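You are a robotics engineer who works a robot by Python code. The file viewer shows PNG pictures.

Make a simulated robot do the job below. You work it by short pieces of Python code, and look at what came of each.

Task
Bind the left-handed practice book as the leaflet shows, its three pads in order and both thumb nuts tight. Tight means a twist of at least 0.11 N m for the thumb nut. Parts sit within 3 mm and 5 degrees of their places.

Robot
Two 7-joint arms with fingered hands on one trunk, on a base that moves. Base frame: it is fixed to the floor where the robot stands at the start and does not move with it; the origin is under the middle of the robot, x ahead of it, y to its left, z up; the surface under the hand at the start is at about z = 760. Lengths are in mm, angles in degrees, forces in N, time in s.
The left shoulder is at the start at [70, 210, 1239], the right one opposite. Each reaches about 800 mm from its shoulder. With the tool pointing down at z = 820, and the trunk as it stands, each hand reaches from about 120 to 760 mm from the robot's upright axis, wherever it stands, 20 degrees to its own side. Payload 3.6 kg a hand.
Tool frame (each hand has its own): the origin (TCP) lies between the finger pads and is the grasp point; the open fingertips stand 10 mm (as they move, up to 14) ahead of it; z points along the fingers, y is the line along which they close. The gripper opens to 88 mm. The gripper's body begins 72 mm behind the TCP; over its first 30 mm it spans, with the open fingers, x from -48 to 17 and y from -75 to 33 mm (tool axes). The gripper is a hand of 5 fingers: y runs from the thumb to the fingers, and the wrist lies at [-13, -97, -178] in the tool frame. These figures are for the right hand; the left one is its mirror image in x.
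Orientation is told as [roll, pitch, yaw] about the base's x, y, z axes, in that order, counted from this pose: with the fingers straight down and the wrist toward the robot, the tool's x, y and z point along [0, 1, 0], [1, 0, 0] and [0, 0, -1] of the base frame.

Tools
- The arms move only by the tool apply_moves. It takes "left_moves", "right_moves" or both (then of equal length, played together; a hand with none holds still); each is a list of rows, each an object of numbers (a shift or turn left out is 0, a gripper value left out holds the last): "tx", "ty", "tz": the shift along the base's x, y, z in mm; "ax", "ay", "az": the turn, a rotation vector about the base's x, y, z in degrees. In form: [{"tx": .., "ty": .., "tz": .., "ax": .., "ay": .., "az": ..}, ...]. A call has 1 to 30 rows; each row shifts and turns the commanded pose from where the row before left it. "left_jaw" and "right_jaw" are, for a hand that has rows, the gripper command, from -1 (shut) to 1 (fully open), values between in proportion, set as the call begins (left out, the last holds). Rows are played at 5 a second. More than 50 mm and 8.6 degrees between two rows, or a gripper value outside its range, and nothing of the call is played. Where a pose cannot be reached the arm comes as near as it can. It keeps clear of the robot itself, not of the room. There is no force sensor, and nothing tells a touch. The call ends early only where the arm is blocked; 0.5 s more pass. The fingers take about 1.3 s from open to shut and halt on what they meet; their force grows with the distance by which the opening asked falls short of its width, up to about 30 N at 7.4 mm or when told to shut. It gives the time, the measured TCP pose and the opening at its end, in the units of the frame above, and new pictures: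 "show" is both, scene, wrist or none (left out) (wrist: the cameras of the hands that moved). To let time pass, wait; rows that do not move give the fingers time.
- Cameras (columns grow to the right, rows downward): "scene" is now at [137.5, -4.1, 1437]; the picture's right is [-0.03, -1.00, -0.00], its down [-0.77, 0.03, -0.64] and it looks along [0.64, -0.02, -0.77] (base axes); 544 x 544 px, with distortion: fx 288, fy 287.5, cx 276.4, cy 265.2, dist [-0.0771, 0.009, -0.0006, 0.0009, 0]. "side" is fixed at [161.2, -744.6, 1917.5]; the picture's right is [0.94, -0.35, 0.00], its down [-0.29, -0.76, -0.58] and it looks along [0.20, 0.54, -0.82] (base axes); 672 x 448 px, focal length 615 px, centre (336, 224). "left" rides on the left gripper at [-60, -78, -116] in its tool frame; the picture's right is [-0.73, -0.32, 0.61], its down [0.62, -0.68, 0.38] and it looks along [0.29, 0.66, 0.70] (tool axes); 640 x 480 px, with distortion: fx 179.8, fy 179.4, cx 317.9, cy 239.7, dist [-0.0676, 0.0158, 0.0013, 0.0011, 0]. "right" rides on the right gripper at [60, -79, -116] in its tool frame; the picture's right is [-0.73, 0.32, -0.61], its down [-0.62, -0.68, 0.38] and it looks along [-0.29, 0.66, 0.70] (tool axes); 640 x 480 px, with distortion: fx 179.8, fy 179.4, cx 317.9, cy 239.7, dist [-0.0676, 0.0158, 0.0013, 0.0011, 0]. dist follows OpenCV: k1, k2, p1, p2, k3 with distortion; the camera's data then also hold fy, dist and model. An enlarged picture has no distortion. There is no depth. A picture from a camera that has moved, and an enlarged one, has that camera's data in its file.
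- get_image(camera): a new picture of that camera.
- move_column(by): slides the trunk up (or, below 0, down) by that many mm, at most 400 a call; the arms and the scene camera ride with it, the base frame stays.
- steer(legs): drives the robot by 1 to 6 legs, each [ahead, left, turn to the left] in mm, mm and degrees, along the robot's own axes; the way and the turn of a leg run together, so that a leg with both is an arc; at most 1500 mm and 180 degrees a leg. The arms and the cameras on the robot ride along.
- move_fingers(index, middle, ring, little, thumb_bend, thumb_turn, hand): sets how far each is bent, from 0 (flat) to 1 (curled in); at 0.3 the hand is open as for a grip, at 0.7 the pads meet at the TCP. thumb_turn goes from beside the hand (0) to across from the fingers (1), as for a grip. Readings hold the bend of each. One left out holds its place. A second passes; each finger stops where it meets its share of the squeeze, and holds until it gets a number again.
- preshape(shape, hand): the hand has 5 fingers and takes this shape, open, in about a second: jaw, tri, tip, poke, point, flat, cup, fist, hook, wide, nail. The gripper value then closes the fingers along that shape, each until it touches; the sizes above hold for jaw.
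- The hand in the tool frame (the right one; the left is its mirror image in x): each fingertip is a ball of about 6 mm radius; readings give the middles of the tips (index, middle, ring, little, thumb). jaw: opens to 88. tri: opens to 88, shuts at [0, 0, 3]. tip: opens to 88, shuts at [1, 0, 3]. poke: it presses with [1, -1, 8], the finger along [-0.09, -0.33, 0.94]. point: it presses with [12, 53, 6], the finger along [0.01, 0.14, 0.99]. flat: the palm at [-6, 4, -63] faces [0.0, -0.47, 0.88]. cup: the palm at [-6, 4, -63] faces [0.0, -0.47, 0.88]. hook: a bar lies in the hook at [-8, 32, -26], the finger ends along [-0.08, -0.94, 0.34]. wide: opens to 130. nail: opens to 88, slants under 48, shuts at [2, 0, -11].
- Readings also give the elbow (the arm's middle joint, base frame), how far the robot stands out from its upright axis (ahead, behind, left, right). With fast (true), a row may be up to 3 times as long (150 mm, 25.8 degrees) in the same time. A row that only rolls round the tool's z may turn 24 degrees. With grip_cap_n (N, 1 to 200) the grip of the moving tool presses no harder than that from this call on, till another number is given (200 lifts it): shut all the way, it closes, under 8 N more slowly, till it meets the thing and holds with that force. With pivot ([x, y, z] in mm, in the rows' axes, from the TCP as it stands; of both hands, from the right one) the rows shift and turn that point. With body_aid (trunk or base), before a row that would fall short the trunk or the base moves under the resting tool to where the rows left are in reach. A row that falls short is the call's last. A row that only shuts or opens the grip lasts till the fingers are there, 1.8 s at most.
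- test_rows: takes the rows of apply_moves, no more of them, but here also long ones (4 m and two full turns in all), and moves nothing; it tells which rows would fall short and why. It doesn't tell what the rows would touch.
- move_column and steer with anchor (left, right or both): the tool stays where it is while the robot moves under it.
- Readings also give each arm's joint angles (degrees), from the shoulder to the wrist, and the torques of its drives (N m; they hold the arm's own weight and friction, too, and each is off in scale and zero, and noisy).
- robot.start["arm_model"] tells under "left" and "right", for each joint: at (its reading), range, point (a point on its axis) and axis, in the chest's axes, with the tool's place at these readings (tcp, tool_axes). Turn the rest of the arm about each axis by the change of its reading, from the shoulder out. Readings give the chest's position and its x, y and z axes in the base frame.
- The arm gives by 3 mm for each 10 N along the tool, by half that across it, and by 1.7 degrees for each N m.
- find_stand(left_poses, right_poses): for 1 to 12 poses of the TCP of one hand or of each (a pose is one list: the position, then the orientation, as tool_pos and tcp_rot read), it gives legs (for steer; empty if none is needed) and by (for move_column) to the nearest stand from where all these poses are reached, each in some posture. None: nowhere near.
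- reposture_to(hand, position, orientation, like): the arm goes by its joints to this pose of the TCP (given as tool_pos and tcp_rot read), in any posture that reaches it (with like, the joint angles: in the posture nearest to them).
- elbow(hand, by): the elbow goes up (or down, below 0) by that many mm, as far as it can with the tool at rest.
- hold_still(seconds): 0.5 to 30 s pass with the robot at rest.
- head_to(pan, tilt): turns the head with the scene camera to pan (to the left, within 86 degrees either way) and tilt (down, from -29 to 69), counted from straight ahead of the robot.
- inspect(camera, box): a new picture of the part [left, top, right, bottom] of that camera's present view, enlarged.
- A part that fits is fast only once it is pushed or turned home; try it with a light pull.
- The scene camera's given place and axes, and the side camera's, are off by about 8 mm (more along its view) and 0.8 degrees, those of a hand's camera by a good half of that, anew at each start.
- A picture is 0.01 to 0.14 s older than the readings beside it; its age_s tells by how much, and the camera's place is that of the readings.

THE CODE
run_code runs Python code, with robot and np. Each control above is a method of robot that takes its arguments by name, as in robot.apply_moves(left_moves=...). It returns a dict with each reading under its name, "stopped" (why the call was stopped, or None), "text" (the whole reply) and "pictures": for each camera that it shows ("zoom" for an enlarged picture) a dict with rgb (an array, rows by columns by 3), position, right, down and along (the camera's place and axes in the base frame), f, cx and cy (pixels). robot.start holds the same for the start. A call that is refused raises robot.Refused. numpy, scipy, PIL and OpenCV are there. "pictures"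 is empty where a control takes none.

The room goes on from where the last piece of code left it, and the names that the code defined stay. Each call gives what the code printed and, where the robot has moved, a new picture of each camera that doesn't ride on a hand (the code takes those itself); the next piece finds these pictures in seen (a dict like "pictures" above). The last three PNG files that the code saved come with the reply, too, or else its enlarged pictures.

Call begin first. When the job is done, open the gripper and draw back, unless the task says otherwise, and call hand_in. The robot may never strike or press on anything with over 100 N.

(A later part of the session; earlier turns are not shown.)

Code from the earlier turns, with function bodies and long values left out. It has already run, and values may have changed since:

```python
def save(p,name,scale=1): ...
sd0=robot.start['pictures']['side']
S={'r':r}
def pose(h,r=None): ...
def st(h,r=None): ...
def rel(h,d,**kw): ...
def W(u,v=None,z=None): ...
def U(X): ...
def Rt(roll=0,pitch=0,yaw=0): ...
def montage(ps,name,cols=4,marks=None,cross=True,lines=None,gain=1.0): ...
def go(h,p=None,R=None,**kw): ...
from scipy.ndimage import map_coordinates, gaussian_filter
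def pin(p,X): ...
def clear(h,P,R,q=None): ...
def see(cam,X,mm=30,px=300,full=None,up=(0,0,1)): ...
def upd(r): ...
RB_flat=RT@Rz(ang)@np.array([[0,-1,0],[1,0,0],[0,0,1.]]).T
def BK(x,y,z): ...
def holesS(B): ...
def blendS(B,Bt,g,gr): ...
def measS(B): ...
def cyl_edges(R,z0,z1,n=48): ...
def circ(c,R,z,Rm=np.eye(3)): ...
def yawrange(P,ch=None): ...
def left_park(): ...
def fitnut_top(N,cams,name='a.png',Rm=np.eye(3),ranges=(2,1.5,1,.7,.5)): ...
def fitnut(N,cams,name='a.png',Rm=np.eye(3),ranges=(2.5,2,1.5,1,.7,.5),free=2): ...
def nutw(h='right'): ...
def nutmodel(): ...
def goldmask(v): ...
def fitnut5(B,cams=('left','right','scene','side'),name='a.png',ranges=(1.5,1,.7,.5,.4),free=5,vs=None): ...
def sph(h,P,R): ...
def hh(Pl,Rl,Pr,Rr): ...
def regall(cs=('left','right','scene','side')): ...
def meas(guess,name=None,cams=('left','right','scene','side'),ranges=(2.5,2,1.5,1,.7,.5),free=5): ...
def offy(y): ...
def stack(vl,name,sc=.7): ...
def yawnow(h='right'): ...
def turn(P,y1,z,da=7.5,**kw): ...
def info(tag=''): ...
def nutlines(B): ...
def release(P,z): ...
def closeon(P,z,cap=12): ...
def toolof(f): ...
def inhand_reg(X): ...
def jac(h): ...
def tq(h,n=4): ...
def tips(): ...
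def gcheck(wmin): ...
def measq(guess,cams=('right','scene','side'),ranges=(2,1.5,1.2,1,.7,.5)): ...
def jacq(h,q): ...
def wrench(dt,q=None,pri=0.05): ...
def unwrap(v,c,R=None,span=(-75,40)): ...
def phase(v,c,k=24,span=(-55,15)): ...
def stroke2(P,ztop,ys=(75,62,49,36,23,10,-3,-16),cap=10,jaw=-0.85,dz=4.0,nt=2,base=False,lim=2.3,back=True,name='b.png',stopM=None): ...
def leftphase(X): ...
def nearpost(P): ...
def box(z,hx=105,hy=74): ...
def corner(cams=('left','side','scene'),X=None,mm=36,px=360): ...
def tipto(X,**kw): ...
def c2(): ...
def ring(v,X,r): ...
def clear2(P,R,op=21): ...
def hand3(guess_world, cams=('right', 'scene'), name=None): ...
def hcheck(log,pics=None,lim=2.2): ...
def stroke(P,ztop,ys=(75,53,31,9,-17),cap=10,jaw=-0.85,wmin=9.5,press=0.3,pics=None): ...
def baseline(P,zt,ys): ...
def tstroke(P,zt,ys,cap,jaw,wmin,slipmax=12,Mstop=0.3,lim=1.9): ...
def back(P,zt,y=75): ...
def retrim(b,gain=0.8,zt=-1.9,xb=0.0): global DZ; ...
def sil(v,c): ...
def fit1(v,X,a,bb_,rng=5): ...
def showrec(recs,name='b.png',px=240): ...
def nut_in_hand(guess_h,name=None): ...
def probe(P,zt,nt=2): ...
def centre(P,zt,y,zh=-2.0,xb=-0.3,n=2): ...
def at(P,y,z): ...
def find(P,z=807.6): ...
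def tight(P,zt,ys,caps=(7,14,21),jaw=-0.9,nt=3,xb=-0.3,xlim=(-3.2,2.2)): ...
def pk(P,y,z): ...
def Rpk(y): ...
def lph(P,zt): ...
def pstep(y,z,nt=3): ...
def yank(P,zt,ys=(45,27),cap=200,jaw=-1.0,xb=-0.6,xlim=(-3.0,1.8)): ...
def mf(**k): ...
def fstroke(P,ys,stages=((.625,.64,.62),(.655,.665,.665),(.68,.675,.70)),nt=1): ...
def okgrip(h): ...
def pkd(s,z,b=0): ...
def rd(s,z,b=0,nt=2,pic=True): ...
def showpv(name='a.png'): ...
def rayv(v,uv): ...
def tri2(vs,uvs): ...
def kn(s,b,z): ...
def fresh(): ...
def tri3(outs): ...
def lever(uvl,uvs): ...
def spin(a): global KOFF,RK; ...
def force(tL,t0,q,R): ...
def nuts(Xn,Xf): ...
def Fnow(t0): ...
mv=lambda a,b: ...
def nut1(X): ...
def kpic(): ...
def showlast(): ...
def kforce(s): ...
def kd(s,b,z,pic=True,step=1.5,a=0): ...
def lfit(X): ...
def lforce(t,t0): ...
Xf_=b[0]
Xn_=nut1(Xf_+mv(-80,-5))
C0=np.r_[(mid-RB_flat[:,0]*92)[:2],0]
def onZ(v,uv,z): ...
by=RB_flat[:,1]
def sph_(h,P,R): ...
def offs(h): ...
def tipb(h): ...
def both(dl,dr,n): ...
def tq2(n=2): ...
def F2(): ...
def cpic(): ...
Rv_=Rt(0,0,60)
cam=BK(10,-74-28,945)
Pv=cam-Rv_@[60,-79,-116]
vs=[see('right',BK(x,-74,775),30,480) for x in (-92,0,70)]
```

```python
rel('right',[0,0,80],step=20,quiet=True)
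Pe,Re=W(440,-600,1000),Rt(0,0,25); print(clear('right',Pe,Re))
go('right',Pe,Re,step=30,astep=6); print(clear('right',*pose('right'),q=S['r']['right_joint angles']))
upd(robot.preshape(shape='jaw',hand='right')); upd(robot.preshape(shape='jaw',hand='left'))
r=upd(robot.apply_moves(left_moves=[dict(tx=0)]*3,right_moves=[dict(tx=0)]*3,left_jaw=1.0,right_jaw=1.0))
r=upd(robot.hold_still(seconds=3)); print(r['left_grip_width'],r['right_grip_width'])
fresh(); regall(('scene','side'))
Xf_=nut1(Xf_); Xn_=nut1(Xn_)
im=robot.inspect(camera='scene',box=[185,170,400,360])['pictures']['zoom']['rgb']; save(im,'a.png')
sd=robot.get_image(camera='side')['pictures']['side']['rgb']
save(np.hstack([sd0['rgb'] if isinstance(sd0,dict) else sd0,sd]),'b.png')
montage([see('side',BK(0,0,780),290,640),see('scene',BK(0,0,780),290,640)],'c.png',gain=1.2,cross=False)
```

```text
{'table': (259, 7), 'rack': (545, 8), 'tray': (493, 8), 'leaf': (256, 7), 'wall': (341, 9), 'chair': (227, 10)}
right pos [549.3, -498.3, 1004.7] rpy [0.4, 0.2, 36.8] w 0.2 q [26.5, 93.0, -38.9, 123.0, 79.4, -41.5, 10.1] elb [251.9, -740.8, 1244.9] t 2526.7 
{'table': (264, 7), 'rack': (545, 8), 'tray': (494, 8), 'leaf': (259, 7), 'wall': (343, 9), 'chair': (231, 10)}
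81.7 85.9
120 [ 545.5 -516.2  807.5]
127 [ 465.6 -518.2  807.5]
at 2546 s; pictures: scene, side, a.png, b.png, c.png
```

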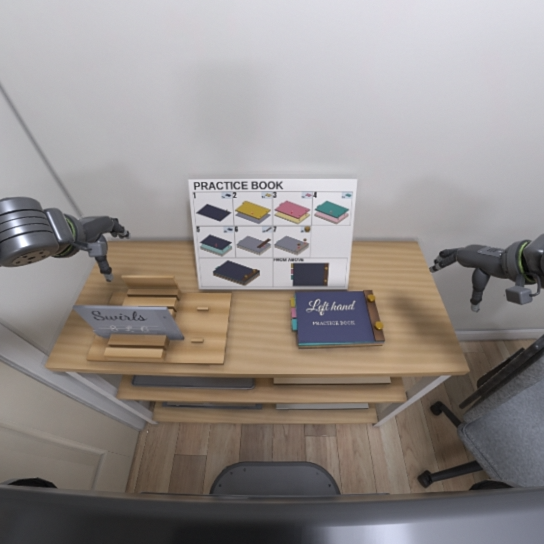

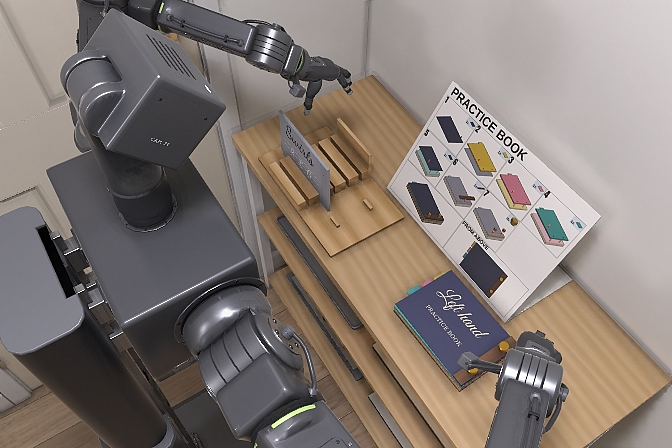

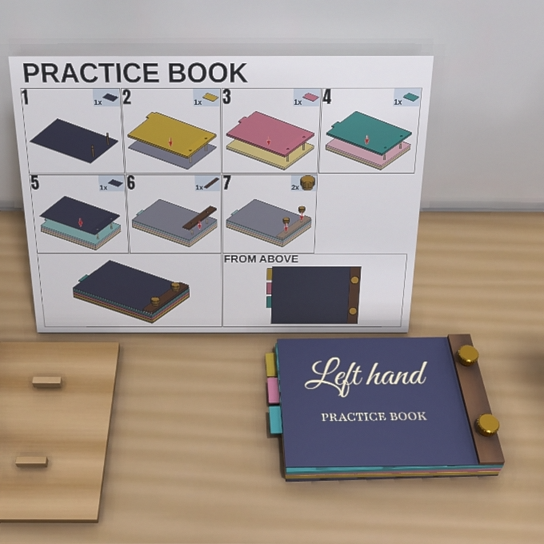

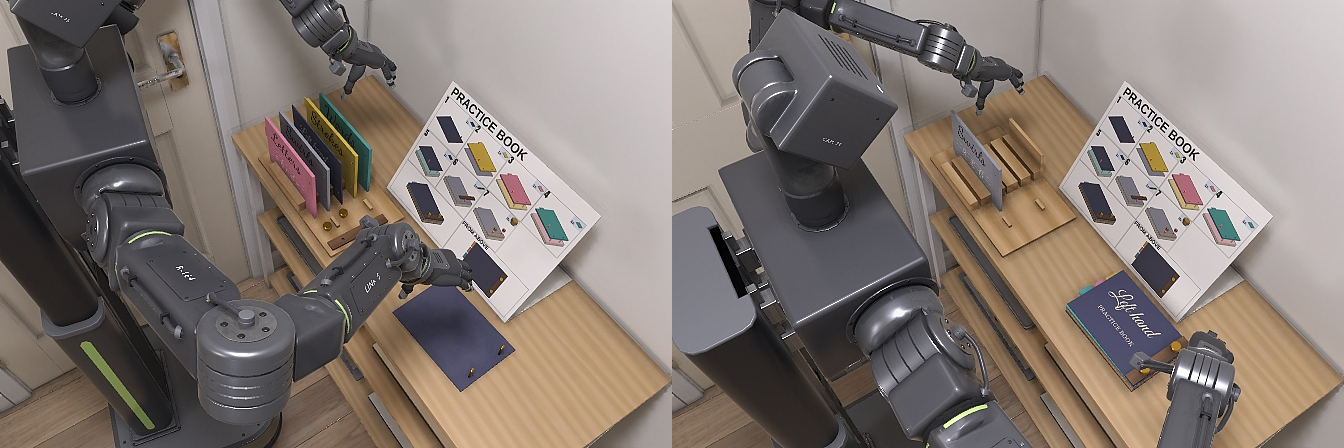

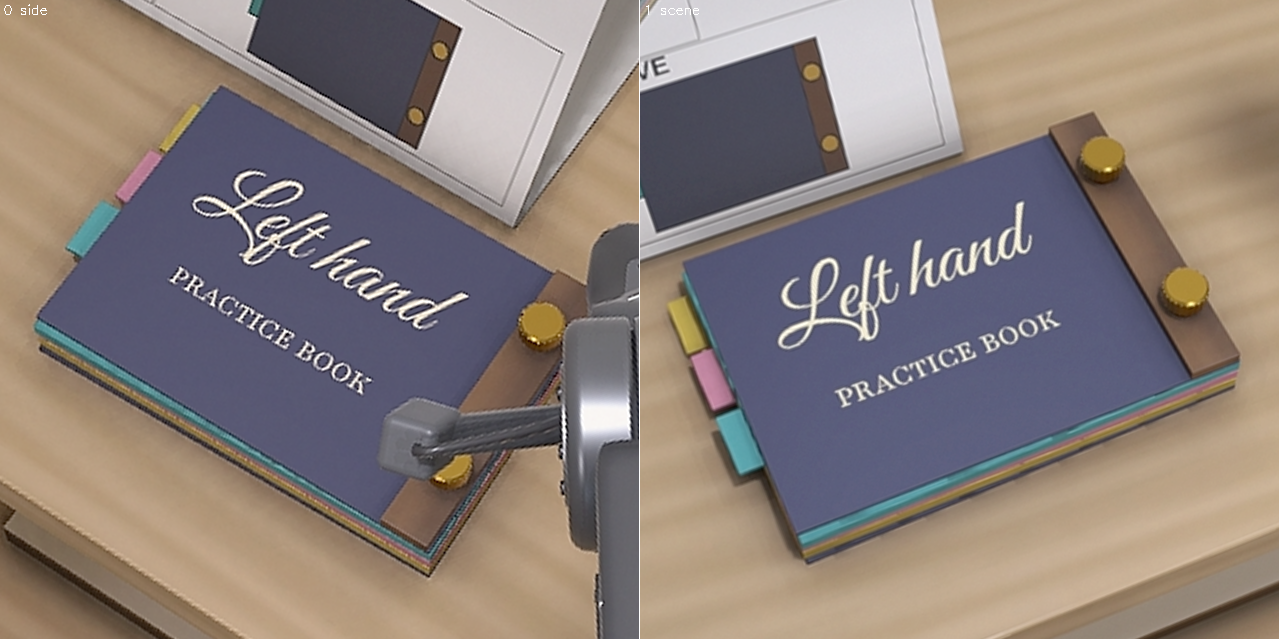

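Request:
hand_in()

```text
Handed in.
```

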